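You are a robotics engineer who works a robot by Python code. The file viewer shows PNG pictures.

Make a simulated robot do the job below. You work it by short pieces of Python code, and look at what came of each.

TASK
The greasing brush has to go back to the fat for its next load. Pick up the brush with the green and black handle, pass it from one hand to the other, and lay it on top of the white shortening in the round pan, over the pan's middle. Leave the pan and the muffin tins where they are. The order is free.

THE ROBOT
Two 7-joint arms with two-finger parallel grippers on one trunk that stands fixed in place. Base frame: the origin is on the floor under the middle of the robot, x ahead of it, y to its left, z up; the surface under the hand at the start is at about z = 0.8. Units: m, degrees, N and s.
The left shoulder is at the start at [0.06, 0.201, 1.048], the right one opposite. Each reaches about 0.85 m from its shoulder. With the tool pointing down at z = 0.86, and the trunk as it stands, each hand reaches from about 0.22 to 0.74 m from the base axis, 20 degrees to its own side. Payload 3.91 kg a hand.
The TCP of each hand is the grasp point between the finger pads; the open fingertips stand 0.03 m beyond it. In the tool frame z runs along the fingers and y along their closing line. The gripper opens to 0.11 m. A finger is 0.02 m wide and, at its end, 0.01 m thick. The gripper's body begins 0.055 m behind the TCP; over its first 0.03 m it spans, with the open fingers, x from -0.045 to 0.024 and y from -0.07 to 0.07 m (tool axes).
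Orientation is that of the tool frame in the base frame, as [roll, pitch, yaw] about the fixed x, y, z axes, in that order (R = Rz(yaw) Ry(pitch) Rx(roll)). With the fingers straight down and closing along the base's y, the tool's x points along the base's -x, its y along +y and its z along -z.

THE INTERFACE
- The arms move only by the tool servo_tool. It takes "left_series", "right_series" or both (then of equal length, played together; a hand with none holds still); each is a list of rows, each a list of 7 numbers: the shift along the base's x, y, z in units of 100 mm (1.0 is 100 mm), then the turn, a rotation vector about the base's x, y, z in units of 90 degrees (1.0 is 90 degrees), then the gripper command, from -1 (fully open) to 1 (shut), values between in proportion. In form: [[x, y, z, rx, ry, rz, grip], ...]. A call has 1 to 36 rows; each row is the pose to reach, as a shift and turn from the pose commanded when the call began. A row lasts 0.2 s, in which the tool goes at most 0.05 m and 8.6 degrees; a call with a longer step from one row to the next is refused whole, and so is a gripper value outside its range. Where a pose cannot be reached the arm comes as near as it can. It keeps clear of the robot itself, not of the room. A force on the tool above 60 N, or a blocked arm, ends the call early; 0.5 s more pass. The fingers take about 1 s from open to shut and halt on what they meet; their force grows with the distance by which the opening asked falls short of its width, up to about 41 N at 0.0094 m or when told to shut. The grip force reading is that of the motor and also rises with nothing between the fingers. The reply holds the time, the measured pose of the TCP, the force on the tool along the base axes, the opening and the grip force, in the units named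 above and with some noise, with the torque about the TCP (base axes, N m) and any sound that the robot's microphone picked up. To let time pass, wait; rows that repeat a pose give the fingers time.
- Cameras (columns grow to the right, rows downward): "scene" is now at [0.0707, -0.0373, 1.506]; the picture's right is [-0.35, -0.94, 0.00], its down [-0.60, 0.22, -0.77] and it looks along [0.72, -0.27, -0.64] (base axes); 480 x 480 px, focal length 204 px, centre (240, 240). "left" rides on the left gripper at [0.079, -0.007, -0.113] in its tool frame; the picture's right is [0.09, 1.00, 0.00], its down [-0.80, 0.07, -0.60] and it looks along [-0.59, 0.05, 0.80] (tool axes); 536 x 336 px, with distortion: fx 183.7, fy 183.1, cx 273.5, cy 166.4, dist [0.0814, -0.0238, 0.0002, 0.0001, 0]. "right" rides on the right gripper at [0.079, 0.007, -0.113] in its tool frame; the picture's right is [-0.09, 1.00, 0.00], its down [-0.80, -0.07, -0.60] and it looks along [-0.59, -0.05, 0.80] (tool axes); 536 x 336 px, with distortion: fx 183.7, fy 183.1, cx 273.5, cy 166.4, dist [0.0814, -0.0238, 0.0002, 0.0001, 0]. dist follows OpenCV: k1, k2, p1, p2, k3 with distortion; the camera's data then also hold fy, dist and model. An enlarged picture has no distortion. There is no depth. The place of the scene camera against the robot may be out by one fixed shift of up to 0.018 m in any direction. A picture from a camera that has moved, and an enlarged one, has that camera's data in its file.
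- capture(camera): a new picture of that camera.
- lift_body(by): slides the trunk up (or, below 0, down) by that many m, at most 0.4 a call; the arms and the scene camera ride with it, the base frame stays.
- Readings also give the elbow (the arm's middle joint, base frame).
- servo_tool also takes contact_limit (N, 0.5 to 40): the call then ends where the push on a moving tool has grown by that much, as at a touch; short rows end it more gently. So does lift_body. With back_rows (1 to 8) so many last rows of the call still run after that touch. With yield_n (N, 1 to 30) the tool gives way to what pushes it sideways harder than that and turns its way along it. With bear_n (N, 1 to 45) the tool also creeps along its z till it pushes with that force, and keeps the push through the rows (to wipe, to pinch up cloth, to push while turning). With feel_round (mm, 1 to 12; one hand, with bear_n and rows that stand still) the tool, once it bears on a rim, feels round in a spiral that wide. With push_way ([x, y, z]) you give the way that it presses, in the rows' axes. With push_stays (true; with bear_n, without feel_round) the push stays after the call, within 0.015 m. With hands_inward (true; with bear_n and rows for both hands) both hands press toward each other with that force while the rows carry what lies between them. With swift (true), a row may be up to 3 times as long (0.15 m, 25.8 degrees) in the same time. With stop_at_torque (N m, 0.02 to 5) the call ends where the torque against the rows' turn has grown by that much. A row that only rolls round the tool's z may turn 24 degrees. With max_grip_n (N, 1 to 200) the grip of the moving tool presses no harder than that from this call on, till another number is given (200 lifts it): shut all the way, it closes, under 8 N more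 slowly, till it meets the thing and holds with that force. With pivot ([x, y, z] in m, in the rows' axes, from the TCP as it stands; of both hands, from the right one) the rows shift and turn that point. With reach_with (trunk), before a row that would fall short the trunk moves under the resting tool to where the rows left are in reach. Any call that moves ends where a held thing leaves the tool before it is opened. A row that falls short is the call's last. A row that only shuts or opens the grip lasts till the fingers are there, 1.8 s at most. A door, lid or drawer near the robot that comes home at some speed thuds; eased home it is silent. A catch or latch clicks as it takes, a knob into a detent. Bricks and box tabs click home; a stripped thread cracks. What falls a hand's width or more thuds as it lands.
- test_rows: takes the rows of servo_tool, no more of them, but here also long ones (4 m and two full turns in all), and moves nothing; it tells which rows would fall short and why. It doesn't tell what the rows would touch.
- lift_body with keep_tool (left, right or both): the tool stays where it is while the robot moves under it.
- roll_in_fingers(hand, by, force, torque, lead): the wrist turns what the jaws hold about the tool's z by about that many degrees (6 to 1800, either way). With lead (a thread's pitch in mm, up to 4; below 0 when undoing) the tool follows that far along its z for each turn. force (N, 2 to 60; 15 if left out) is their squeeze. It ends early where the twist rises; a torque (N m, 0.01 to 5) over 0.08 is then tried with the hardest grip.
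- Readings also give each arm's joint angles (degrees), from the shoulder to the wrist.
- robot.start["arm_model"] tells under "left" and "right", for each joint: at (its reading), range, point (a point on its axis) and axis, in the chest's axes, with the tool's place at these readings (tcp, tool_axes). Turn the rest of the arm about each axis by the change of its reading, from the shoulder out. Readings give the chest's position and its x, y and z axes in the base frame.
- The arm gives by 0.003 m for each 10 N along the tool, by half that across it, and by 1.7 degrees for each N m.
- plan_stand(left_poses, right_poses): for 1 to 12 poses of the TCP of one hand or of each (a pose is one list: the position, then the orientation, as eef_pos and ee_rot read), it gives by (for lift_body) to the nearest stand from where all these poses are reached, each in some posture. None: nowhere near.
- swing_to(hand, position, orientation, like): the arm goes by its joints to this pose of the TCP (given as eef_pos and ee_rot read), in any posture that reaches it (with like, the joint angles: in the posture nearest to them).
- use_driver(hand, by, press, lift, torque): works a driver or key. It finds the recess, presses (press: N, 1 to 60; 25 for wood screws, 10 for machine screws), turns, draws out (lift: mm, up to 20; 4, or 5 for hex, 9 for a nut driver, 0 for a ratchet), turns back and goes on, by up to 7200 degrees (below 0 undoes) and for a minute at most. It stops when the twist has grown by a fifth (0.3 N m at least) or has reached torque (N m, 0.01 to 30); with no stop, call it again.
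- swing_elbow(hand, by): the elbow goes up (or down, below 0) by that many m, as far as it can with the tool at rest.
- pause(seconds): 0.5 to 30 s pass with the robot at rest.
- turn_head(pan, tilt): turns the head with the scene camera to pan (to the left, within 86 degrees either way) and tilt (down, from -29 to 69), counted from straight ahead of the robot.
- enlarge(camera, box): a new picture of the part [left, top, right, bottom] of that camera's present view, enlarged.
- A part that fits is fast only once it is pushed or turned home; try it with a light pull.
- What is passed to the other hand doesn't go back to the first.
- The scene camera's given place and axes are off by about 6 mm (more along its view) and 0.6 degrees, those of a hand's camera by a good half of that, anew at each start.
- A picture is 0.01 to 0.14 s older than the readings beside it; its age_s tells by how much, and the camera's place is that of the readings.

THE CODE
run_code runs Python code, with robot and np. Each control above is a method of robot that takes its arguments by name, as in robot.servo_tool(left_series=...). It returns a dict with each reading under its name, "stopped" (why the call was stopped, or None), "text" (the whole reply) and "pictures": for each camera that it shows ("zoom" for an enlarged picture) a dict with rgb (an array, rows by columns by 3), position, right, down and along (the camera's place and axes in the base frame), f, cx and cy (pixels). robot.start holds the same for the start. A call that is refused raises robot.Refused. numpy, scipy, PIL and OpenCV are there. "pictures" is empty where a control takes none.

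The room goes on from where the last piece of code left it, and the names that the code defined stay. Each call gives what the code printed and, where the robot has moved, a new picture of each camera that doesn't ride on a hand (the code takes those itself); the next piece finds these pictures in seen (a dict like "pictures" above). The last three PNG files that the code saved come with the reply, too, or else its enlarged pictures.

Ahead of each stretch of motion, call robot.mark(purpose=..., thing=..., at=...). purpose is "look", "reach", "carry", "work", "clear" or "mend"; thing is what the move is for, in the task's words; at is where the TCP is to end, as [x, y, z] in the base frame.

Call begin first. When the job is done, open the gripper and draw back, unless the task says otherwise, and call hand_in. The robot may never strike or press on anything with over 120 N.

Request:
begin()

```text
The code runs in /workdir/runs/start0.
t: 0.0
left_eef_pos: [0.5543, 0.0407, 1.0228]
left_ee_rot: [-180.0, -0.1, 179.9]
left_wrist_force: [-0.5, -0.3, 0.9]
left_wrist_torque: [0.04, 0.0, 0.04]
left_width: 0.1102
left_grip_force: 0.0
left_joint angles: [-26.1, 46.6, -5.1, 65.4, -15.3, 76.3, 27.0]
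left_elbow: [0.2813, 0.1793, 1.3003]
right_eef_pos: [0.5011, -0.3319, 1.0957]
right_ee_rot: [179.9, 0.0, -180.0]
right_wrist_force: [0.6, -1.2, 0.2]
right_wrist_torque: [-0.02, 0.01, 0.0]
right_width: 0.1098
right_grip_force: 0.1
right_joint angles: [-6.0, 23.1, -15.6, 72.5, -13.9, 82.3, -6.7]
right_elbow: [0.1915, -0.2989, 1.3482]
trunk travel left (down, up): [-0.492, 0.098]
chest position: [0.0021, 0.0001, 1.0469]
chest axes: [[1.0, 0.0, -0.0023], [0.0, 1.0, 0.0007], [0.0023, -0.0007, 1.0]]
head pan, tilt: [-20.4, 39.4]
at 0 s; pictures: scene
```

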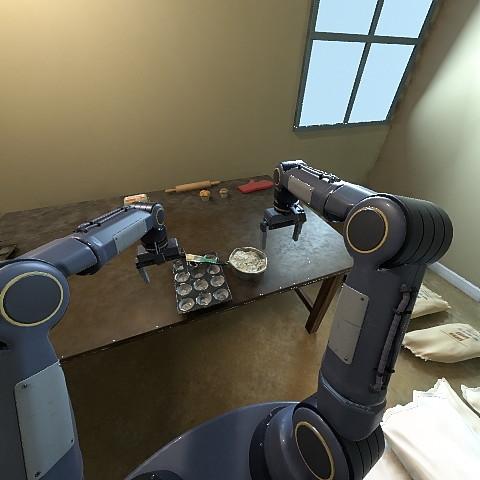

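```python
from PIL import Image
import cv2
print(robot.start.keys())
print(robot.start["arm_model"])
def save(p,name,scale=1):
    im=Image.fromarray(p['rgb'])
    if scale!=1: im=im.resize((int(im.width*scale),int(im.height*scale)),Image.LANCZOS)
    im.save(name)
def info(p): print({k:v for k,v in p.items() if k!='rgb'}, p['rgb'].shape)
z=robot.enlarge(camera="scene",box=[160,220,280,340])
Z0=z['pictures']['zoom'];info(Z0);save(Z0,'z0.png')
L0=robot.capture(camera='left')['pictures']['left'];info(L0);save(L0,'l0.png',2)
R0=robot.capture(camera='right')['pictures']['right'];info(R0);save(R0,'r0.png',2)
```

```text
dict_keys(['stopped', 'text', 't', 'left_eef_pos', 'left_ee_rot', 'left_wrist_force', 'left_wrist_torque', 'left_width', 'left_grip_force', 'left_joint angles', 'left_elbow', 'right_eef_pos', 'right_ee_rot', 'right_wrist_force', 'right_wrist_torque', 'right_width', 'right_grip_force', 'right_joint angles', 'right_elbow', 'trunk travel left (down, up)', 'chest position', 'chest axes', 'head pan, tilt', 'pictures', 'arm_model'])
{'left': {'at': [-26.06, 46.62, -5.05, 65.39, -15.29, 76.35, 27.03], 'range': [[-129.0, 129.0], [-84.0, 118.0], [-147.0, 147.0], [2.0, 152.0], [-164.0, 164.0], [-115.0, 115.0], [-172.0, 172.0]], 'point': [[0.058, 0.1468, -0.1509], [0.0576, 0.2021, 0.0002], [0.1237, 0.1956, 0.0769], [0.2777, 0.1805, 0.2558], [0.3642, 0.1364, 0.2326], [0.5481, 0.0427, 0.1832], [0.5483, 0.0426, 0.1132]], 'axis': [[-0.0021, 0.3436, 0.9391], [0.4401, 0.8436, -0.3076], [-0.6512, 0.0639, -0.7562], [0.3839, 0.8873, -0.2555], [-0.8664, 0.4418, 0.2327], [0.4545, 0.8908, 0.0009], [-0.0035, 0.0007, 1.0]], 'slides': [False, False, False, False, False, False, False], 'tcp': [0.5488, 0.0425, -0.0218], 'tool_axes': [[-1.0, 0.0, -0.0035], [0.0, 1.0, -0.0007], [0.0035, -0.0007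, -1.0]]}, 'right': {'at': [-5.99, 23.14, -15.56, 72.53, -13.89, 82.3, -6.7], 'range': [[-129.0, 129.0], [-84.0, 118.0], [-147.0, 147.0], [2.0, 152.0], [-164.0, 164.0], [-115.0, 115.0], [-172.0, 172.0]], 'point': [[0.058, -0.1456, -0.1507], [0.0576, -0.2007, 0.0005], [0.0971, -0.2287, 0.0896], [0.1891, -0.294, 0.2976], [0.2874, -0.3056, 0.2845], [0.4963, -0.3301, 0.2569], [0.4965, -0.3301, 0.1869]], 'axis': [[0.0021, 0.3423, -0.9396], [-0.1051, 0.9345, 0.3401], [0.3889, -0.2762, 0.8789], [0.1443, 0.9605, 0.238], [0.9847, -0.1156, -0.1305], [0.1166, 0.9932, -0.0001], [0.0036, -0.0005, -1.0]], 'slides': [False, False, False, False, False, False, False], 'tcp': [0.497, -0.3302, 0.0519], 'tool_axes': [[-1.0, 0.0, -0.0036], [0.0, 1.0, -0.0005], [0.0036, -0.0005, -1.0]]}}
{'position': array([ 0.0707, -0.0373,  1.506 ]), 'right': array([-3.488e-01, -9.372e-01,  1.000e-04]), 'down': array([-0.5968,  0.222 , -0.7711]), 'along': array([ 0.7226, -0.269 , -0.6368]), 'f': 814.5, 'cx': 320.0, 'cy': 80.0, 'age_s': 0.044} (480, 480, 3)
{'position': array([0.4743, 0.0346, 1.137 ]), 'right': array([-0.087 ,  0.9962,  0.0029]), 'down': array([0.8016, 0.0682, 0.594 ]), 'along': array([ 0.5916,  0.054 , -0.8045]), 'f': 183.7, 'cx': 273.5, 'cy': 166.4, 'fy': 183.1, 'dist': array([ 0.0814, -0.0238,  0.0002,  0.0001,  0.    ]), 'model': 'radial', 'age_s': 0.043} (336, 536, 3)
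{'position': array([ 0.4236, -0.3249,  1.2094]), 'right': array([8.760e-02, 9.961e-01, 2.000e-04]), 'down': array([ 0.803 , -0.0707,  0.5918]), 'along': array([ 0.5895, -0.0517, -0.8061]), 'f': 183.7, 'cx': 273.5, 'cy': 166.4, 'fy': 183.1, 'dist': array([ 0.0814, -0.0238,  0.0002,  0.0001,  0.    ]), 'model': 'radial', 'age_s': 0.02} (336, 536, 3)
at 0 s; pictures: z0.png, l0.png, r0.png
```

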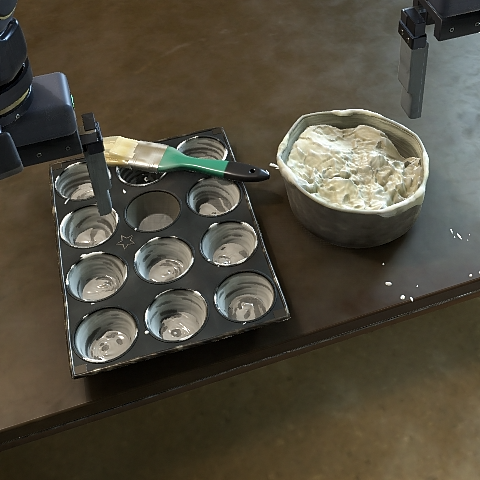

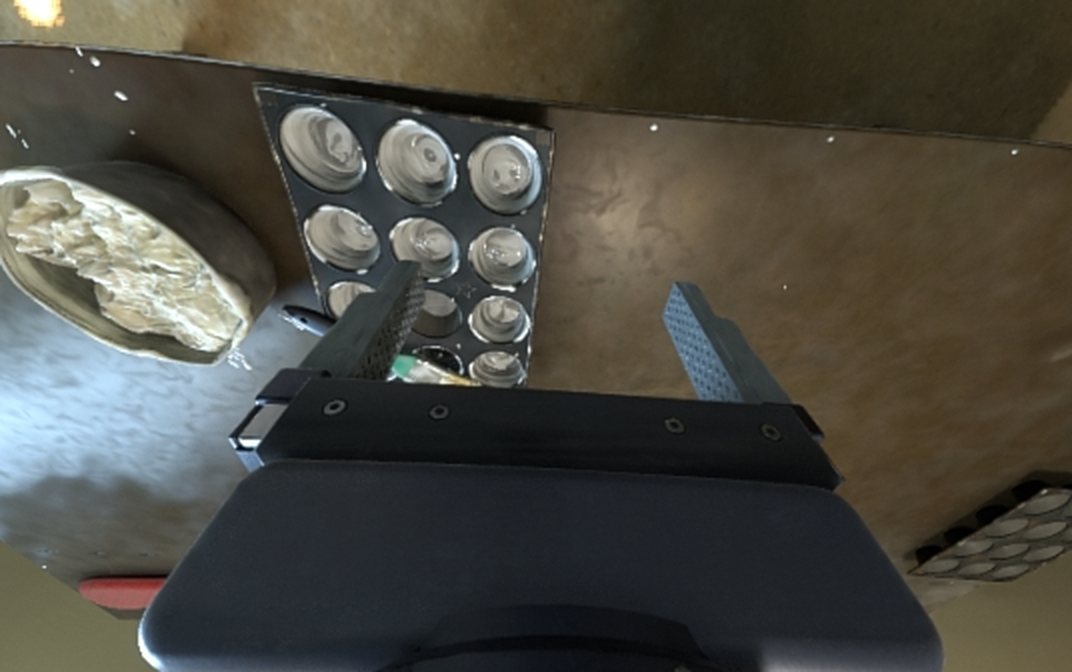

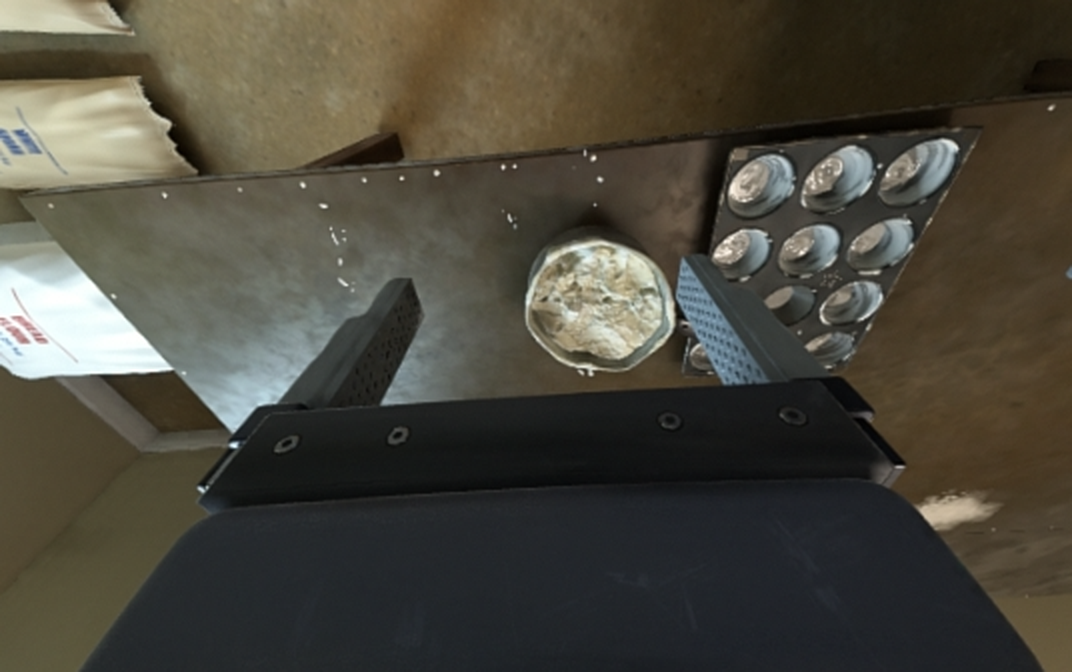

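```python
S0=robot.start['pictures']['scene']
Z1=robot.enlarge(camera="scene",box=[178,232,234,288])['pictures']['zoom'];info(Z1);save(Z1,'z1.png',2)
Z2=robot.enlarge(camera="scene",box=[220,236,276,292])['pictures']['zoom'];info(Z2);save(Z2,'z2.png',2)
Z3=robot.enlarge(camera="left",box=[110,30,290,210])['pictures']['zoom'];info(Z3);save(Z3,'z3.png',2)
```

```text
{'position': array([ 0.0707, -0.0373,  1.506 ]), 'right': array([-3.488e-01, -9.372e-01,  1.000e-04]), 'down': array([-0.5968,  0.222 , -0.7711]), 'along': array([ 0.7226, -0.269 , -0.6368]), 'f': 1745.3, 'cx': 531.4, 'cy': 68.6, 'age_s': 0.044} (480, 480, 3)
{'position': array([ 0.0707, -0.0373,  1.506 ]), 'right': array([-3.488e-01, -9.372e-01,  1.000e-04]), 'down': array([-0.5968,  0.222 , -0.7711]), 'along': array([ 0.7226, -0.269 , -0.6368]), 'f': 1745.3, 'cx': 171.4, 'cy': 34.3, 'age_s': 0.044} (480, 480, 3)
{'position': array([0.4743, 0.0346, 1.137 ]), 'right': array([-0.087 ,  0.9962,  0.0029]), 'down': array([0.8016, 0.0682, 0.594 ]), 'along': array([ 0.5916,  0.054 , -0.8045]), 'f': 347.0, 'cx': 399.7, 'cy': 249.5, 'age_s': 0.043} (332, 536, 3)
at 0 s; pictures: z1.png, z2.png, z3.png
```

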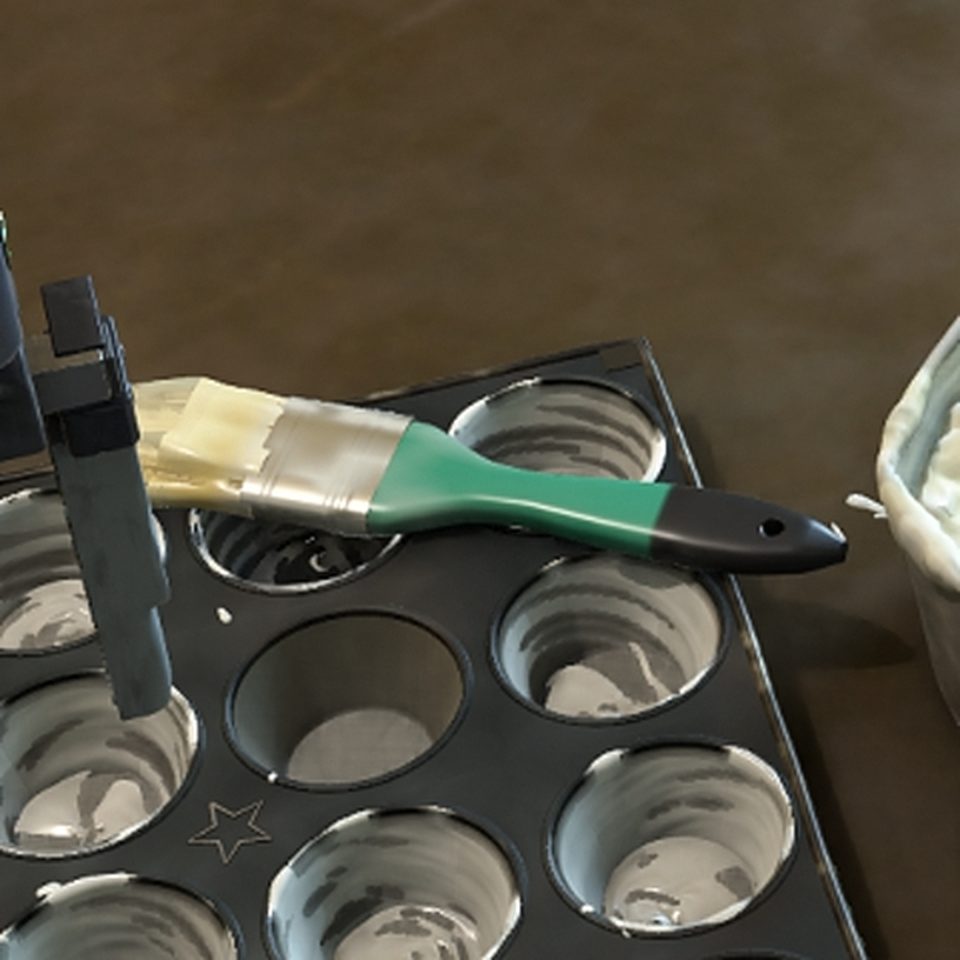

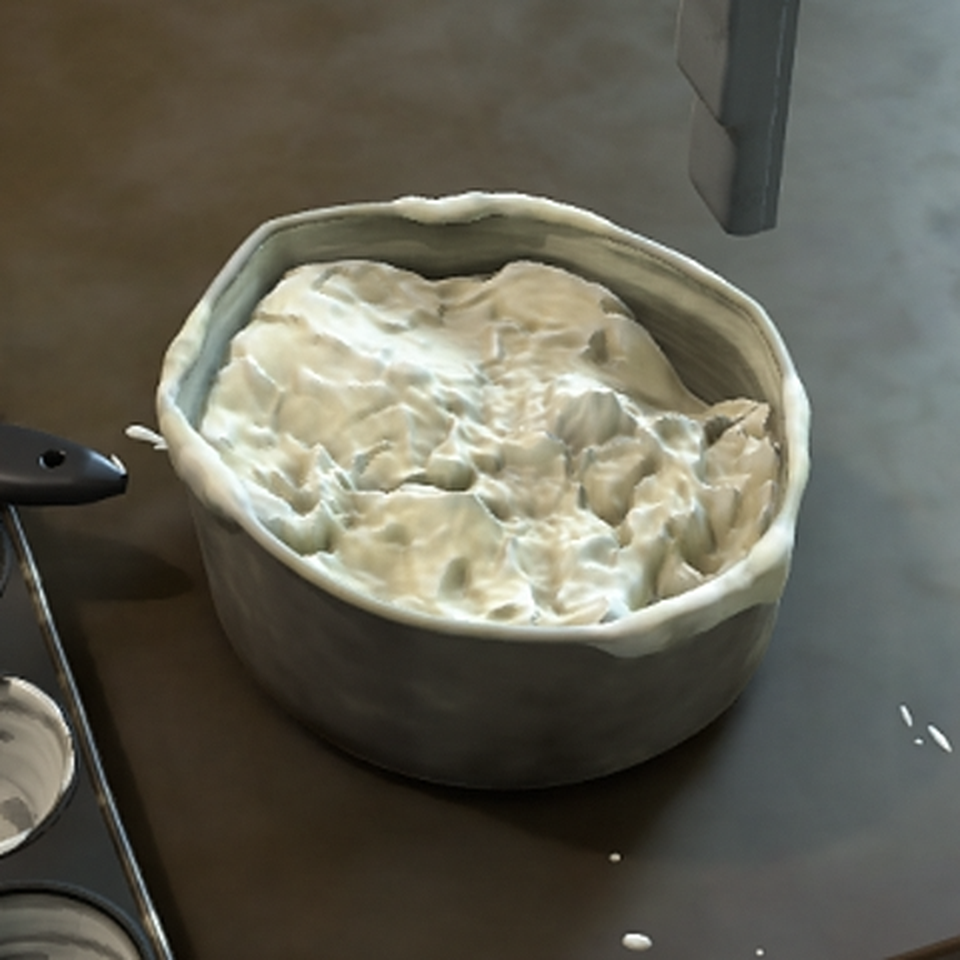

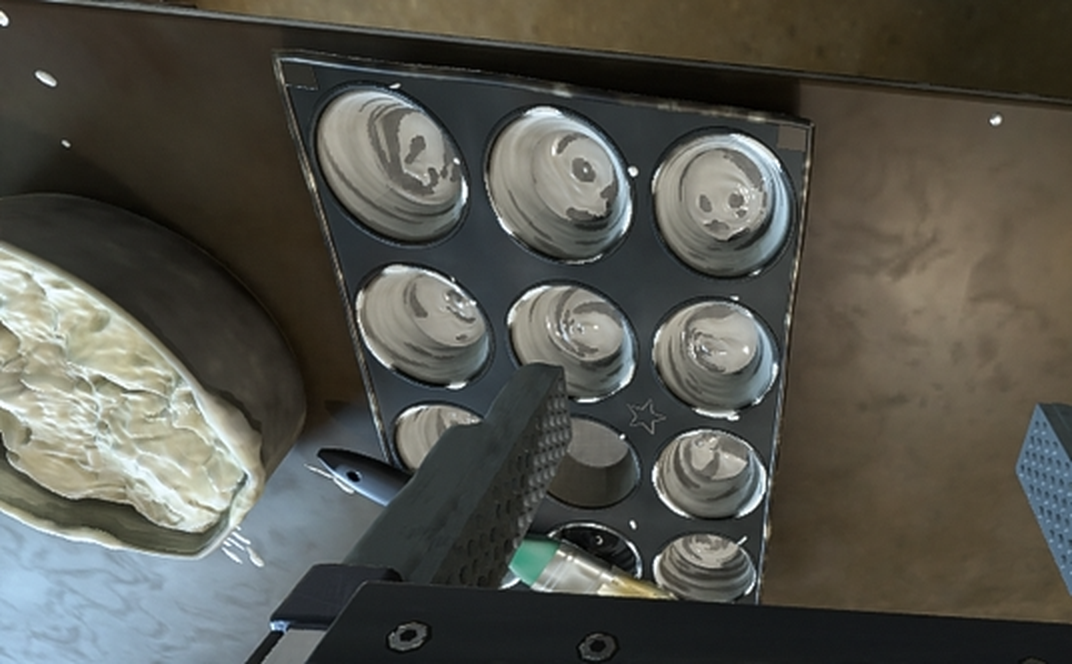

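```python
def ray(p,u,v):
    if 'dist' in p:
        K=np.array([[p['f'],0,p['cx']],[0,p['fy'],p['cy']],[0,0,1]])
        x,y=cv2.undistortPoints(np.array([[[u,v]]],float),K,np.array(p['dist']))[0,0]
    else:
        x=(u-p['cx'])/p['f'];y=(v-p['cy'])/p['f']
    d=x*np.array(p['right'])+y*np.array(p['down'])+np.array(p['along'])
    return np.array(p['position']),d/np.linalg.norm(d)
def onz(p,u,v,z):
    o,d=ray(p,u,v);return o+d*(z-o[2])/d[2]
def tri(*obs):
    A=np.zeros((3,3));b=np.zeros(3);rs=[ray(*o) for o in obs]
    for o,d in rs:
        M=np.eye(3)-np.outer(d,d);A+=M;b+=M@o
    X=np.linalg.solve(A,b)
    return X.round(4),[round(float(np.linalg.norm(np.cross(X-o,d))),4) for o,d in rs]
def proj(p,X):
    v=np.array(X)-p['position'];x=v@p['right']/(v@p['along']);y=v@p['down']/(v@p['along'])
    if 'dist' in p:
        k1,k2,p1,p2,k3=p['dist'];r=x*x+y*y;s=1+k1*r+k2*r*r
        return np.array([p['f']*(x*s+2*p1*x*y+p2*(r+2*x*x))+p['cx'],p['fy']*(y*s+p1*(r+2*y*y)+2*p2*x*y)+p['cy']])
    return np.array([p['f']*x+p['cx'],p['f']*y+p['cy']])
h=lambda p,u,v:(p,u/2,v/2)
print('star',tri(h(Z1,230,829),h(Z3,645,416),h(R0,831,281)))
print('star',tri(h(Z1,230,829),h(Z3,645,416)))
print('star',tri(h(Z3,645,416),h(R0,831,281)))
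print('hole',tri(h(Z1,771,526),h(Z3,353,477)))
print('drop on tin',tri(h(Z1,224,615),h(Z3,633,524)))
print('drop table',tri(h(Z2,636,941),h(Z3,45,78),h(R0,600,179)))
print('drop table',tri(h(Z2,615,857),h(Z3,66,143)))
print('tin near right corner',tri((Z0,290,318),h(Z3,274,53),h(R0,730,148)))
print('tin near left corner',tri((Z0,73,377),h(Z3,813,121),h(R0,981,127)))
Z4=robot.enlarge(camera="right",box=[250,100,370,200])['pictures']['zoom'];info(Z4);save(Z4,'z4.png',2)
Z5=robot.enlarge(camera="left",box=[0,70,160,200])['pictures']['zoom'];info(Z5);save(Z5,'z5.png',2)
Z6=robot.enlarge(camera="left",box=[130,135,270,215])['pictures']['zoom'];info(Z6);save(Z6,'z6.png',2)
```

```text
star (array([ 0.6532, -0.0318,  0.8354]), [0.0068, 0.0058, 0.0014])
star (array([ 0.6683, -0.0346,  0.814 ]), [0.0054, 0.0054])
star (array([ 0.6552, -0.0269,  0.831 ]), [0.0009, 0.0009])
hole (array([ 0.7162, -0.1933,  0.821 ]), [0.0031, 0.0031])
drop on tin (array([ 0.7602, -0.048 ,  0.794 ]), [0.0045, 0.0045])
drop table (array([ 0.5316, -0.2806,  0.7984]), [0.0059, 0.0038, 0.0034])
drop table (array([ 0.5624, -0.2927,  0.7891]), [0.0038, 0.0038])
tin near right corner (array([ 0.5102, -0.1649,  0.8265]), [0.0062, 0.0046, 0.0035])
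tin near left corner (array([0.5142, 0.0384, 0.8367]), [0.0059, 0.0059, 0.0025])
{'position': array([ 0.4236, -0.3249,  1.2094]), 'right': array([8.760e-02, 9.961e-01, 2.000e-04]), 'down': array([ 0.803 , -0.0707,  0.5918]), 'along': array([ 0.5895, -0.0517, -0.8061]), 'f': 612.8, 'cx': 149.5, 'cy': 219.8, 'age_s': 0.02} (332, 536, 3)
{'position': array([0.4743, 0.0346, 1.137 ]), 'right': array([-0.087 ,  0.9962,  0.0029]), 'down': array([0.8016, 0.0682, 0.594 ]), 'along': array([ 0.5916,  0.054 , -0.8045]), 'f': 484.7, 'cx': 708.2, 'cy': 245.2, 'age_s': 0.043} (332, 536, 3)
{'position': array([0.4743, 0.0346, 1.137 ]), 'right': array([-0.087 ,  0.9962,  0.0029]), 'down': array([0.8016, 0.0682, 0.594 ]), 'along': array([ 0.5916,  0.054 , -0.8045]), 'f': 730.9, 'cx': 549.9, 'cy': 131.8, 'age_s': 0.043} (332, 536, 3)
at 0 s; pictures: z4.png, z5.png, z6.png
```

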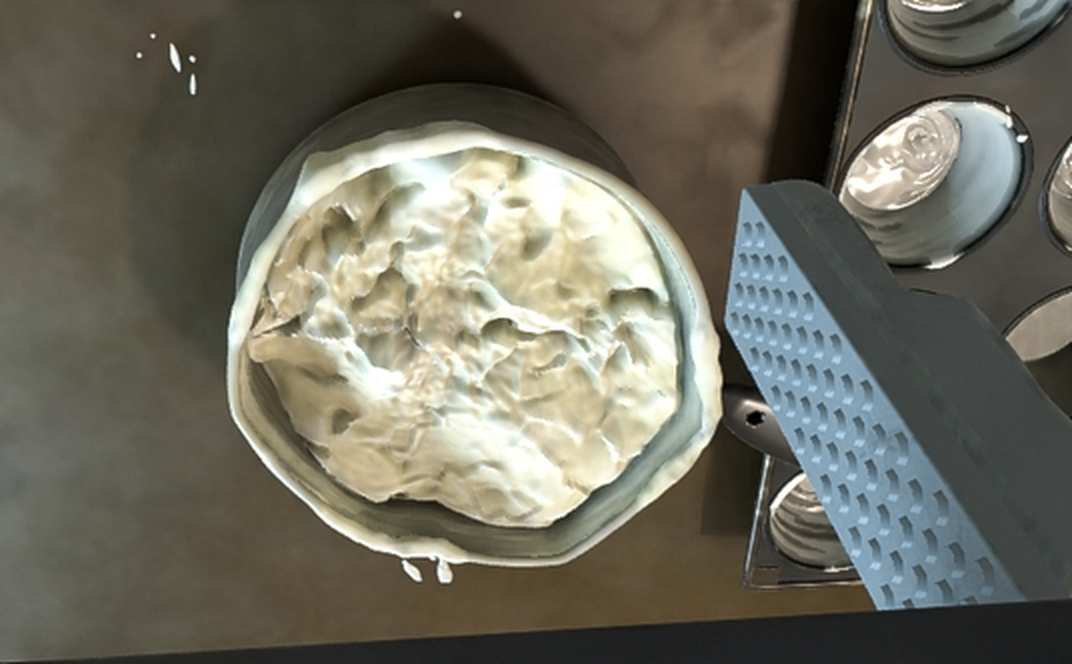

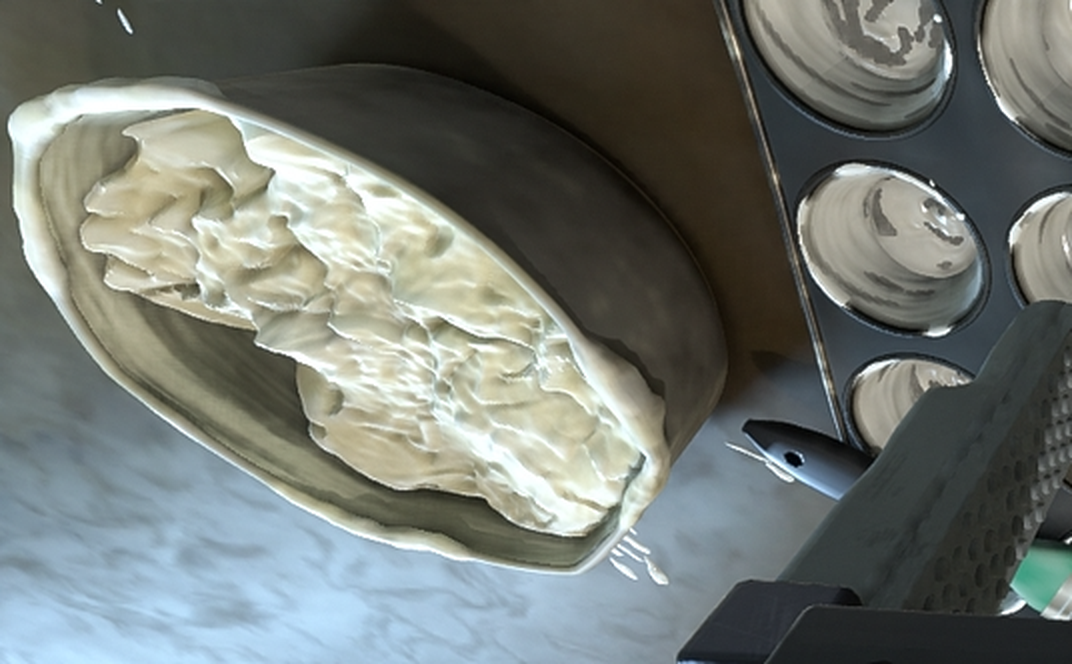

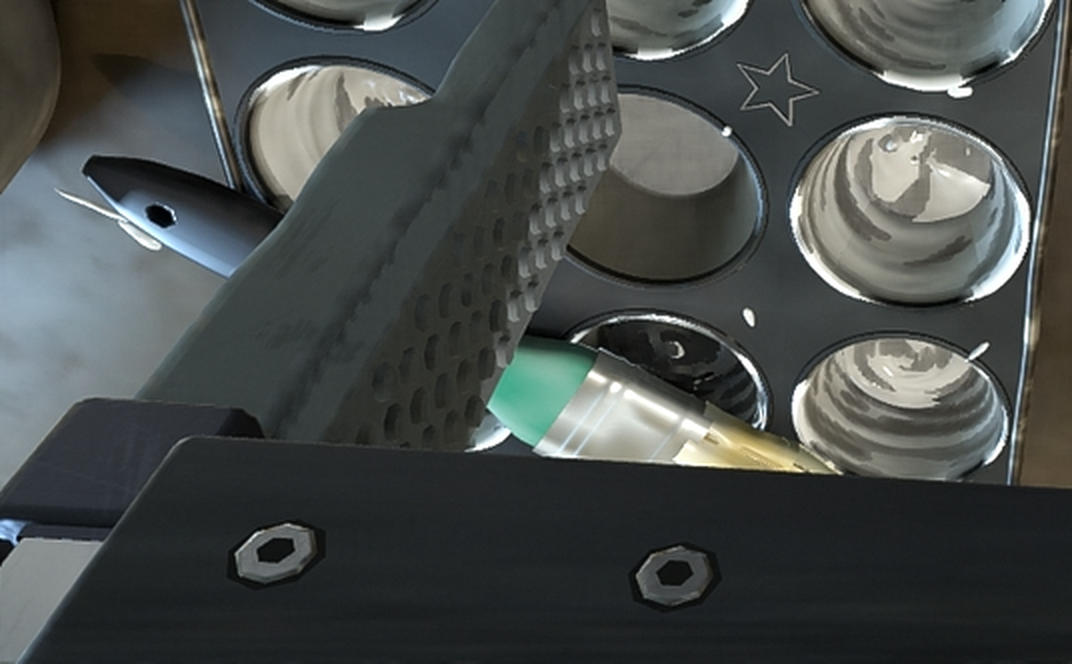

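```python
Z7=robot.enlarge(camera="right",box=[340,55,500,195])['pictures']['zoom'];info(Z7);save(Z7,'z7.png',2)
Z8=robot.enlarge(camera="scene",box=[165,250,240,325])['pictures']['zoom'];info(Z8);save(Z8,'z8.png',2)
Z9=robot.enlarge(camera="scene",box=[235,210,315,300])['pictures']['zoom'];info(Z9);save(Z9,'z9.png',2)
```

```text
{'position': array([ 0.4236, -0.3249,  1.2094]), 'right': array([8.760e-02, 9.961e-01, 2.000e-04]), 'down': array([ 0.803 , -0.0707,  0.5918]), 'along': array([ 0.5895, -0.0517, -0.8061]), 'f': 446.4, 'cx': -68.3, 'cy': 262.8, 'age_s': 0.02} (332, 536, 3)
{'position': array([ 0.0707, -0.0373,  1.506 ]), 'right': array([-3.488e-01, -9.372e-01,  1.000e-04]), 'down': array([-0.5968,  0.222 , -0.7711]), 'along': array([ 0.7226, -0.269 , -0.6368]), 'f': 1303.2, 'cx': 480.0, 'cy': -64.0, 'age_s': 0.044} (480, 480, 3)
{'position': array([ 0.0707, -0.0373,  1.506 ]), 'right': array([-3.488e-01, -9.372e-01,  1.000e-04]), 'down': array([-0.5968,  0.222 , -0.7711]), 'along': array([ 0.7226, -0.269 , -0.6368]), 'f': 1086.0, 'cx': 53.3, 'cy': 160.0, 'age_s': 0.044} (480, 480, 3)
at 0 s; pictures: z7.png, z8.png, z9.png
```

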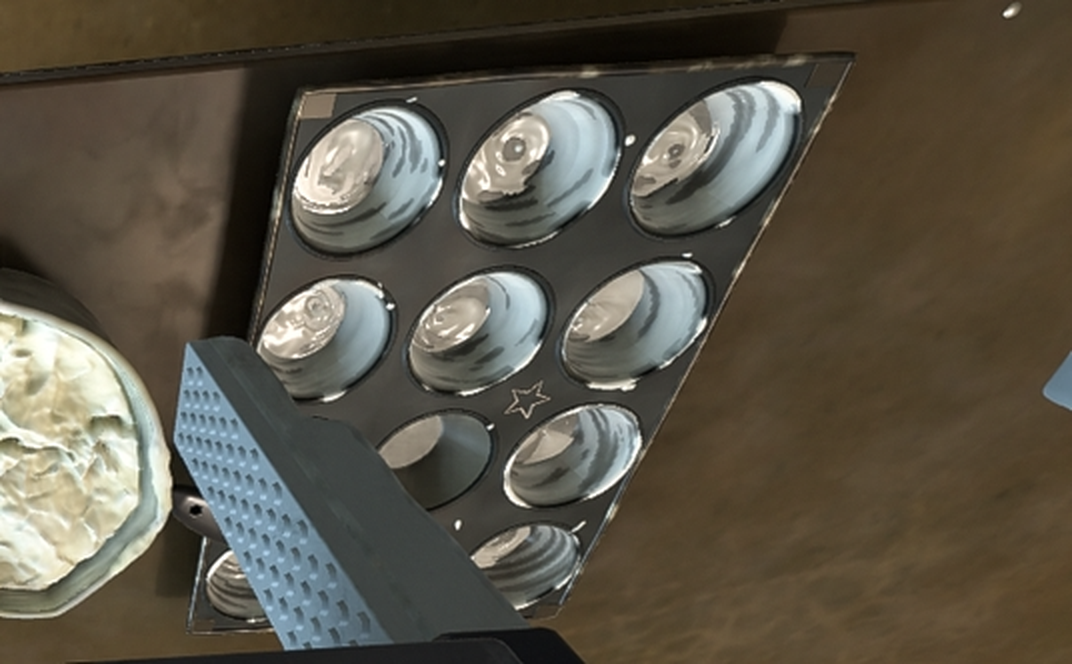

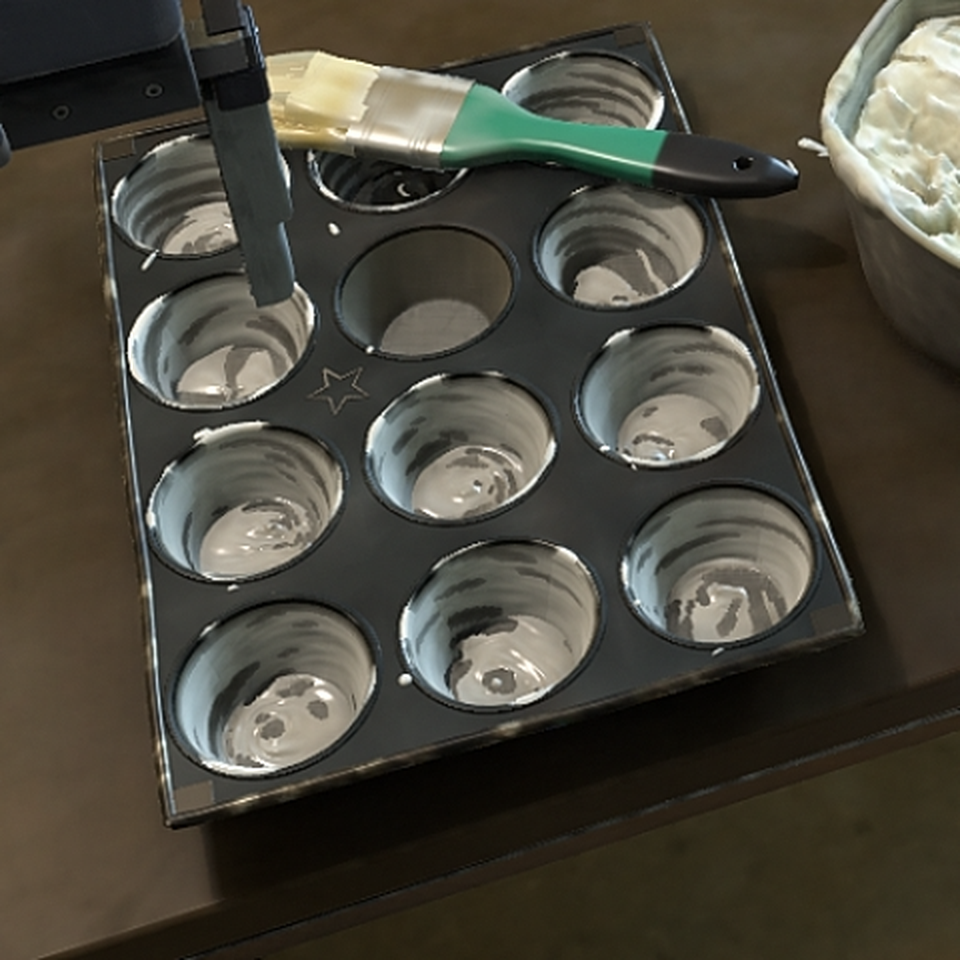

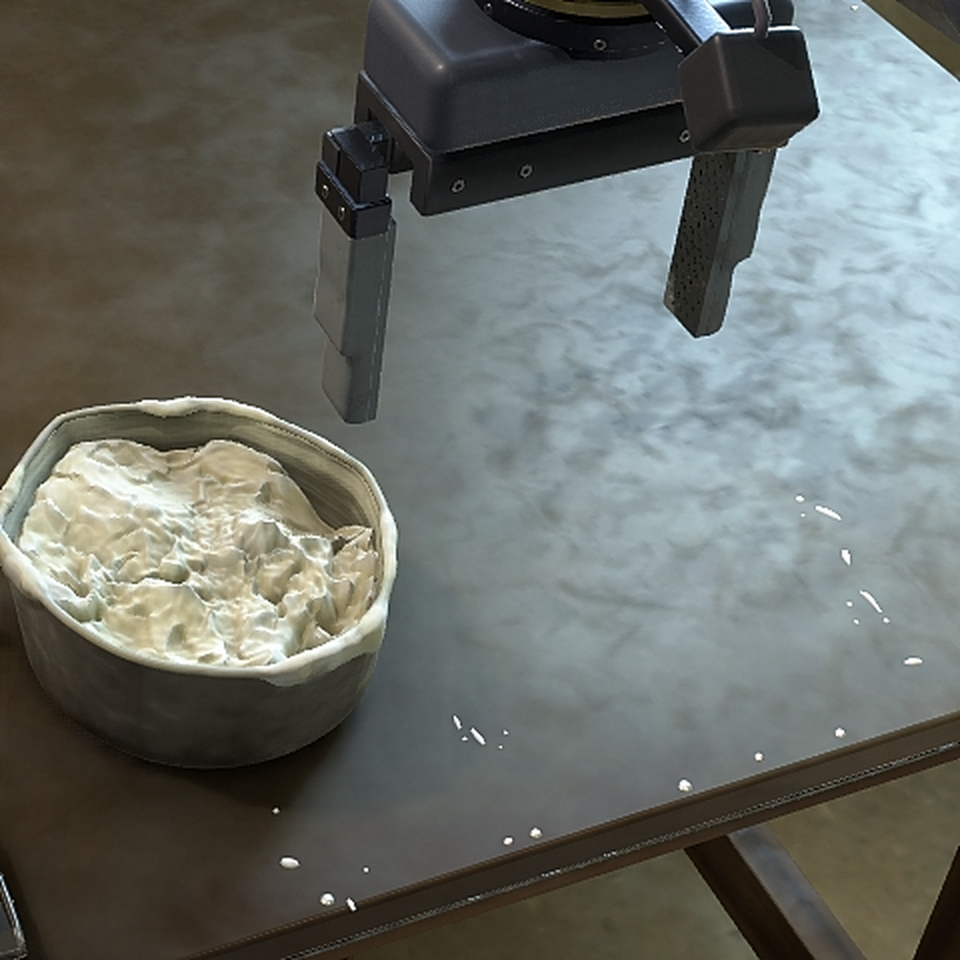

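```python
from scipy.optimize import least_squares
from scipy.spatial.transform import Rotation as Ro
for p in (S0,Z0,Z1,Z2,Z8,Z9): p['cam']=0
for p in (L0,Z3,Z5,Z6): p['cam']=1
for p in (R0,Z4,Z7): p['cam']=2
def corr(p,c):
    c=c[6*p['cam']:6*p['cam']+6]
    M=np.array([p['right'],p['down'],p['along']]).T
    q={k:v for k,v in p.items() if k!='rgb'};q['position']=p['position']+M@c[:3]
    M2=M@Ro.from_rotvec(c[3:]).as_matrix()
    q['right'],q['down'],q['along']=M2.T
    return q
pts={
'star':[h(Z1,230,829),h(Z6,778,89),h(Z7,527,399)],
'hole':[h(Z1,771,526),h(Z6,160,215),h(Z4,755,418)],
'd1':[h(Z1,224,615),h(Z6,749,317),h(Z7,458,524)],
'd2':[h(Z8,405,680),h(Z3,633,171),h(Z7,630,140)],
'd3':[h(Z8,718,651),h(Z3,395,86),h(Z7,411,100)],
'd4':[h(Z8,234,587),h(Z3,735,298),h(Z7,687,255)],
'd5':[h(Z8,150,260),h(Z6,979,351),h(Z7,578,526)],
'd6':[h(Z1,272,777),h(Z6,727,131),h(Z7,490,427)],
't1':[h(Z2,636,941),h(Z3,45,78),h(R0,600,179)],
't2':[h(Z2,615,857),h(Z3,66,143),h(Z4,458,14)],
't3':[h(Z2,906,716),h(Z5,126,22),h(Z4,193,84)],
't4':[h(Z3,996,120),h(Z7,1011,10)],
't5':[h(Z9,685,786),h(R0,437,173)],
't6':[h(Z9,840,733),h(R0,364,180)],
'cfr':[h(Z1,645,339),h(Z4,744,586)],
}
anch=[(h(Z9,362,421),[0.4911,-0.2719,1.0657]),(h(Z9,707,335),[0.4911,-0.3919,1.0657]),(h(Z1,145,713),[0.5443,-0.0193,0.9928]),
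(h(Z3,565,366),[0.5443,-0.0143,0.9928]),(h(L0,674,282),[0.5443,0.0957,0.9928]),
(h(Z4,744,187),[0.4911,-0.2769,1.0657]),(h(R0,412,279),[0.4911,-0.3869,1.0657])]
for o,X in anch: print(np.round(proj(o[0],X)*2),o[1]*2,o[2]*2)
def BA(pts,anch):
    names=list(pts)
    x0=np.concatenate([np.zeros(18)]+[tri(*pts[n])[0] for n in names])
    sig=np.array([.009,.009,.012]+[.0105]*3+([.0035,.0035,.004]+[.006]*3)*2)
    def res(x):
        c=x[:18];r=list(c/sig)
        for i,n in enumerate(names):
            X=x[18+3*i:21+3*i]
            for p,u,v in pts[n]:
                r+=list((proj(corr(p,c),X)-[u,v])/max(0.7,p['f']*0.0012))
        for (p,u,v),X in anch:
            dist=np.linalg.norm(X-p['position'])
            r+=list((proj(corr(p,c),X)-[u,v])/(p['f']*0.0015/dist))
        return np.array(r)
    s=least_squares(res,x0,x_scale=0.01)
    cov=np.linalg.inv(s.jac.T@s.jac);sd=np.sqrt(np.diag(cov))
    print('cost',s.cost,len(s.fun));print(s.x[:18].reshape(3,6).round(4))
    for i,n in enumerate(names): print(n,s.x[18+3*i:21+3*i].round(4),sd[18+3*i:21+3*i].round(4))
    return s.x[:18]
C=BA(pts,anch)
```

```text
[352. 443.] 362.0 421.0
[700. 352.] 707.0 335.0
[106. 753.] 145.0 713.0
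[552. 352.] 565.0 366.0
[673. 274.] 674.0 282.0
[729. 166.] 744.0 187.0
[416. 271.] 412.0 279.0
cost 4.648664333903987 114
[[-0.0018  0.0035 -0.0094 -0.0033 -0.0039 -0.0029]
 [-0.0015 -0.0023 -0.0039  0.0006 -0.0006  0.0025]
 [ 0.0006 -0.0035  0.0049  0.0006 -0.0037  0.001 ]]
star [ 0.654  -0.0295  0.8253] [0.0018 0.0011 0.0026]
hole [ 0.6962 -0.1825  0.8369] [0.0019 0.0011 0.0025]
d1 [ 0.726  -0.0405  0.8257] [0.0022 0.0012 0.0027]
d2 [ 0.5371 -0.0296  0.826 ] [0.0014 0.001  0.0025]
d3 [ 0.5142 -0.12    0.8259] [0.0013 0.001  0.0024]
d4 [0.5877 0.014  0.8258] [0.0016 0.0011 0.0027]
d5 [0.7331 0.0225 0.8257] [0.0023 0.0013 0.0029]
d6 [ 0.6671 -0.0426  0.8256] [0.0019 0.0011 0.0026]
t1 [ 0.5275 -0.2794  0.7976] [0.0016 0.0014 0.003 ]
t2 [ 0.5529 -0.2847  0.7969] [0.0016 0.0012 0.0028]
t3 [ 0.5688 -0.3746  0.7963] [0.0018 0.0016 0.0032]
t4 [0.5092 0.1237 0.7963] [0.0016 0.0018 0.0036]
t5 [ 0.5077 -0.4469  0.7955] [0.0026 0.0027 0.0051]
t6 [ 0.5091 -0.5227  0.7957] [0.0028 0.0037 0.0057]
cfr [ 0.7915 -0.1718  0.8257] [0.0033 0.0015 0.0036]
at 0 s; pictures: none, as the robot has not moved
```

```python
c=lambda p,u,v:(corr(p,C),u/2,v/2)
print('ferrule/green near corner',tri(c(Z1,370,505),c(Z6,593,365)), 'far',tri(c(Z1,414,420),c(Z6,533,448)))
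for n,(u,v,z) in dict(tail=(846,545,.832),hole=(771,526,.837),gb_near=(652,535,.836),gb_far=(670,487,.836),gb_bot=(649,557,.828),neck_near=(520,505,.837),neck_far=(535,473,.837),fg_near=(370,505,.839),fg_far=(414,420,.839),fg_bot=(366,531,.828),fb_near=(247,482,.839),fb_far=(287,397,.839),br_far=(200,377,.839),br_far2=(135,385,.832),br_near=(150,503,.828)).items():
    print(n,onz(*c(Z1,u,v),z).round(4))
# pan rim
rimS=[(160,400),(170,350),(215,280),(265,226),(330,208),(470,200),(600,222),(700,265),(765,315),(800,400),(800,480),(775,550),(700,605),(600,635),(480,630),(380,605),(300,565),(230,505),(180,445)]
rimR=[(236,350),(240,410),(280,475),(340,530),(440,555),(555,560),(620,515),(690,450),(712,400),(705,320),(670,245),(610,185),(540,152),(460,130),(380,142),(315,175),(270,240),(245,295)]
rimL=[(20,130),(25,220),(65,305),(110,365),(200,440),(300,505),(440,548),(575,568),(630,520),(657,460),(600,370),(520,275),(420,195),(300,130),(190,95),(80,95)]
def fitrim(x):
    r=[]
    for p,l in((Z2,rimS),(Z4,rimR),(Z5,rimL)):
        for u,v in l:
            X=onz(*c(p,u,v),x[2]);r.append(np.hypot(*(X[:2]-x[:2]))-x[3])
    return r
s=least_squares(fitrim,[.65,-.29,.88,.09]);print('rim',s.x.round(4),np.std(s.fun))
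print('fat pit',tri(c(Z2,455,578),c(Z4,537,243),c(Z5,437,243)))
print('fat pit2',tri(c(Z2,596,348),c(Z4,341,420),c(Z5,330,402)))
print('fat pit3',tri(c(Z2,507,611),c(Z4,516,202)))
print('fat crease',tri(c(Z2,470,490),c(Z4,487,322)))
```

```text
ferrule/green near corner (array([ 0.7433, -0.0834,  0.8324]), [0.0018, 0.0018]) far (array([ 0.7702, -0.1016,  0.8361]), [0.0001, 0.0001])
tail [ 0.6878 -0.2     0.832 ]
hole [ 0.6967 -0.1821  0.837 ]
gb_near [ 0.7053 -0.1518  0.836 ]
gb_far [ 0.7209 -0.1609  0.836 ]
gb_bot [ 0.7054 -0.1503  0.828 ]
neck_near [ 0.7272 -0.1213  0.837 ]
neck_far [ 0.7376 -0.1279  0.837 ]
fg_near [ 0.739  -0.0835  0.839 ]
fg_far [ 0.7669 -0.1013  0.839 ]
fg_bot [ 0.7409 -0.0814  0.828 ]
fb_near [ 0.7589 -0.0542  0.839 ]
fb_far [ 0.7879 -0.0703  0.839 ]
br_far [ 0.8042 -0.0491  0.839 ]
br_far2 [ 0.8149 -0.0317  0.832 ]
br_near [ 0.7714 -0.0285  0.828 ]
rim [ 0.6497 -0.2881  0.8661  0.0809] 0.004291754289202556
fat pit (array([ 0.6145, -0.2648,  0.844 ]), [0.0002, 0.0004, 0.0006])
fat pit2 (array([ 0.6797, -0.3327,  0.8431]), [0.0009, 0.0006, 0.0006])
fat pit3 (array([ 0.5977, -0.2721,  0.8463]), [0.0001, 0.0001])
fat crease (array([ 0.644 , -0.2807,  0.8411]), [0.0002, 0.0002])
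at 0 s; pictures: none, as the robot has not moved
```

```python
from scipy.ndimage import gaussian_filter
def ortho(p,xs,ys,z):
    q=corr(p,C)
    X,Y=np.meshgrid(xs,ys,indexing='ij')
    V=np.stack([X,Y,np.zeros_like(X)+z],-1)-q['position']
    w=V@q['along'];u=q['f']*(V@q['right'])/w+q['cx']-.5;v=q['f']*(V@q['down'])/w+q['cy']-.5
    return cv2.remap(p['rgb'],u.astype('f4'),v.astype('f4'),cv2.INTER_CUBIC)
xs=np.arange(.75,.55,-.0005);ys=np.arange(-.188,-.388,-.0005)
zs=np.arange(.82,.885,.001)
def nrm(im):
    g=im.astype(float).mean(-1);g=gaussian_filter(g,1)-gaussian_filter(g,6);return g
def ncc(a,b,s=7): return gaussian_filter(a*b,s)/np.sqrt(gaussian_filter(a*a,s)*gaussian_filter(b*b,s)+1)
sc=[]
for z in zs:
    a,b,d=[nrm(ortho(p,xs,ys,z)) for p in (Z2,Z4,Z5)]
    sc.append(ncc(a,b)+.5*ncc(a,d)+.5*ncc(b,d))
sc=np.array(sc);H=zs[sc.argmax(0)];Q=sc.max(0)
np.set_printoptions(linewidth=200,suppress=True)
print('     ',' '.join('%4d'%round(y*1000) for y in ys[::20]))
for i in range(0,400,20): print('%4d '%round(xs[i]*1000),' '.join(('%4d'%round(H[i,j]*1000) if Q[i,j]>.8 else '   .') for j in range(0,400,20)))
im=np.hstack([ortho(Z4,xs,ys,.868),ortho(Z2,xs,ys,.868),ortho(Z5,xs,ys,.868)])
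Image.fromarray(im).save('o.png')
xs2=np.arange(.85,.65,-.00025);ys2=np.arange(.03,-.23,-.00025)
Image.fromarray(ortho(Z1,xs2,ys2,.833)).save('o2.png')
```

```text
-188 -198 -208 -218 -228 -238 -248 -258 -268 -278 -288 -298 -308 -318 -328 -338 -348 -358 -368 -378
 750   821    .    .    .  872    .    .  861  858    .  844    .    .    .    .    .    .    .    .    .
 740   826    .    .    .    .    .  867  865  861  864  865    .    .    .    .    .    .    .    .    .
 730   842    .    .    .    .  868  867  855  853  852  851  865  864  838  866    .    .    .    .    .
 720   851    .    .    .  868  868  855  856  855  853  866  864  865  847  867  867  865    .    .    .
 710   859    .    .  868  867  856  856  857  855  852  848  844  844  848  849  867  867  832    .    .
 700     .    .  868  868  868  857  857  859  855  852  849  843  842  843  849  848  867  866    .    .
 690   828    .  867  867  857  857  855  858  857  852  849  844  843  843  843  844  867  867    .    .
 680     .    .  867    .  853  850  852  854  855  855  850  844  843  843  843  840  835  867  867    .
 670     .    .  868    .  851  847    .  850  851  852  848  844  845  846  845    .  831  867  867  866
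 660     .  829  868  847    .  848    .  845  845  847  846  845  850  852    .  883  881  853  867  867
 650     .  860  868  867  851  850  848  846  845  846  846  848  852  860    .    .  880  853  866  867
 640     .    .  865    .  851  849  845  847  846  845  844  847  848  851  854  853  849    .  867  866
 630   825    .  866  866    .    .  845  845  849    .  842  843  845  848  852  850  849  866  867  865
 620     .    .  867  866    .    .    .  844  844  846  843  844  843  845  849  849  856  866  867    .
 610   877    .    .  866  866    .    .  843  842  844  843  845  844  846  849  848  866  867  866    .
 600     .    .    .  866  866  830    .    .  845  844  844  844  840  839  839  841  866  867  867    .
 590     .    .    .    .  866  866  867    .  846  847    .    .    .    .    .  867  867  869    .  849
 580     .    .    .    .  868  866  867  865    .  850    .    .    .  867  866  867  868    .    .    .
 570     .    .    .    .    .    .  868  866  867  867  867  867  866  867  867  867  868    .    .    .
 560     .  855    .  842    .  885    .    .  868  868  869  869  857  859  821    .    .    .    .    .
at 0 s; pictures: o.png, o2.png
```

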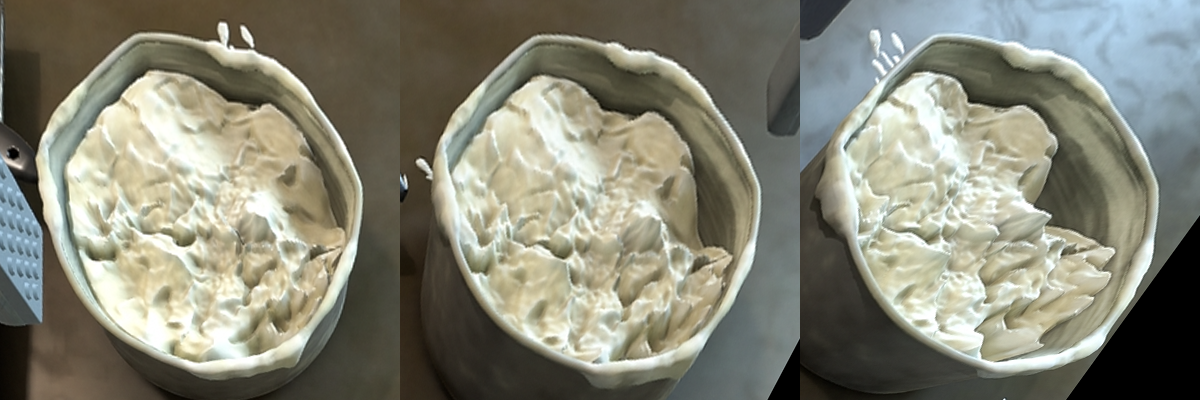

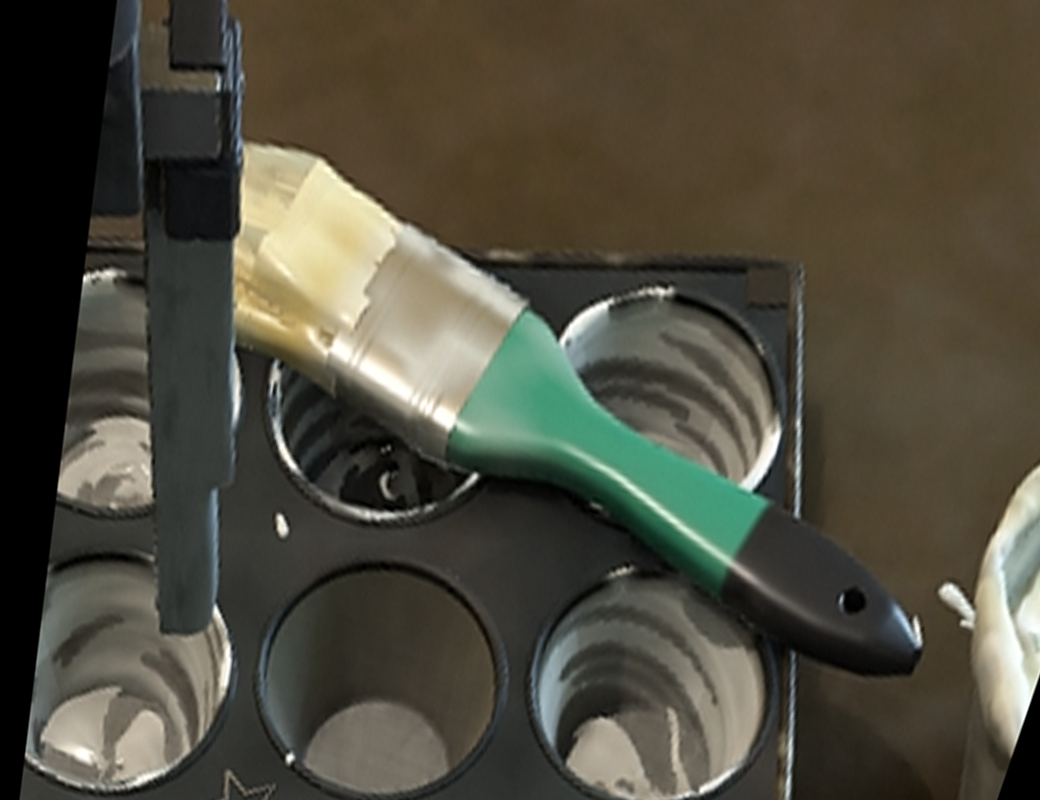

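```python
xs3=np.arange(.75,.55,-.0002);ys3=np.arange(-.188,-.388,-.0002)
im=ortho(Z4,xs3,ys3,.867).copy()
for r in (.07,.08): cv2.circle(im,(500,500),int(r/.0002),(255,0,0),1)
cv2.drawMarker(im,(500,500),(255,0,0))
Image.fromarray(im).save('o.png')
# base circle
b=[onz(*c(Z2,u,v),.797) for u,v in [(240,662),(300,722),(380,768),(480,788),(580,783),(680,745),(745,688)]]+[onz(*c(Z4,u,v),.797) for u,v in [(310,137),(380,95),(460,82),(540,100),(600,143)]]+[onz(*c(Z5,u,v),.797) for u,v in [(430,72),(530,112),(620,178),(690,260),(724,350)]]
b=np.array(b);s=least_squares(lambda x:np.hypot(b[:,0]-x[0],b[:,1]-x[1])-x[2],[.65,-.29,.07]);print('base',s.x,np.std(s.fun))
AM=robot.start['arm_model']
def fk(hand,q,chest=np.array([0.0021,0.0001,1.0469])):
    m=AM[hand];R=np.eye(3);t=np.zeros(3);P=[]
    for i in range(7):
        p=np.array(m['point'][i]);a=np.array(m['axis'][i]);Ri=Ro.from_rotvec(a/np.linalg.norm(a)*np.radians(q[i]-m['at'][i])).as_matrix()
        P.append(R@p+t+chest);t=t+R@(p-Ri@p);R=R@Ri
    return R@np.array(m['tcp'])+t+chest,R@np.array(m['tool_axes']).T,np.array(P)
for e in (2,10,20,30,40,50,65):
    q=list(AM['left']['at']);q[3]=e;P=fk('left',q)[2];print(e,np.linalg.norm(P[5]-P[1]).round(4))
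Za=robot.enlarge(camera="scene",box=[250,150,350,250])['pictures']['zoom'];save(Za,'za.png',2)
Zb=robot.enlarge(camera="scene",box=[110,195,205,290])['pictures']['zoom'];save(Zb,'zb.png',2)
```

```text
base [ 0.65128205 -0.29388728  0.07493727] 0.0012435315551706807
2 0.6499
10 0.6476
20 0.6402
30 0.6279
40 0.6109
50 0.5893
65 0.5484
at 0 s; pictures: o.png, za.png, zb.png
```

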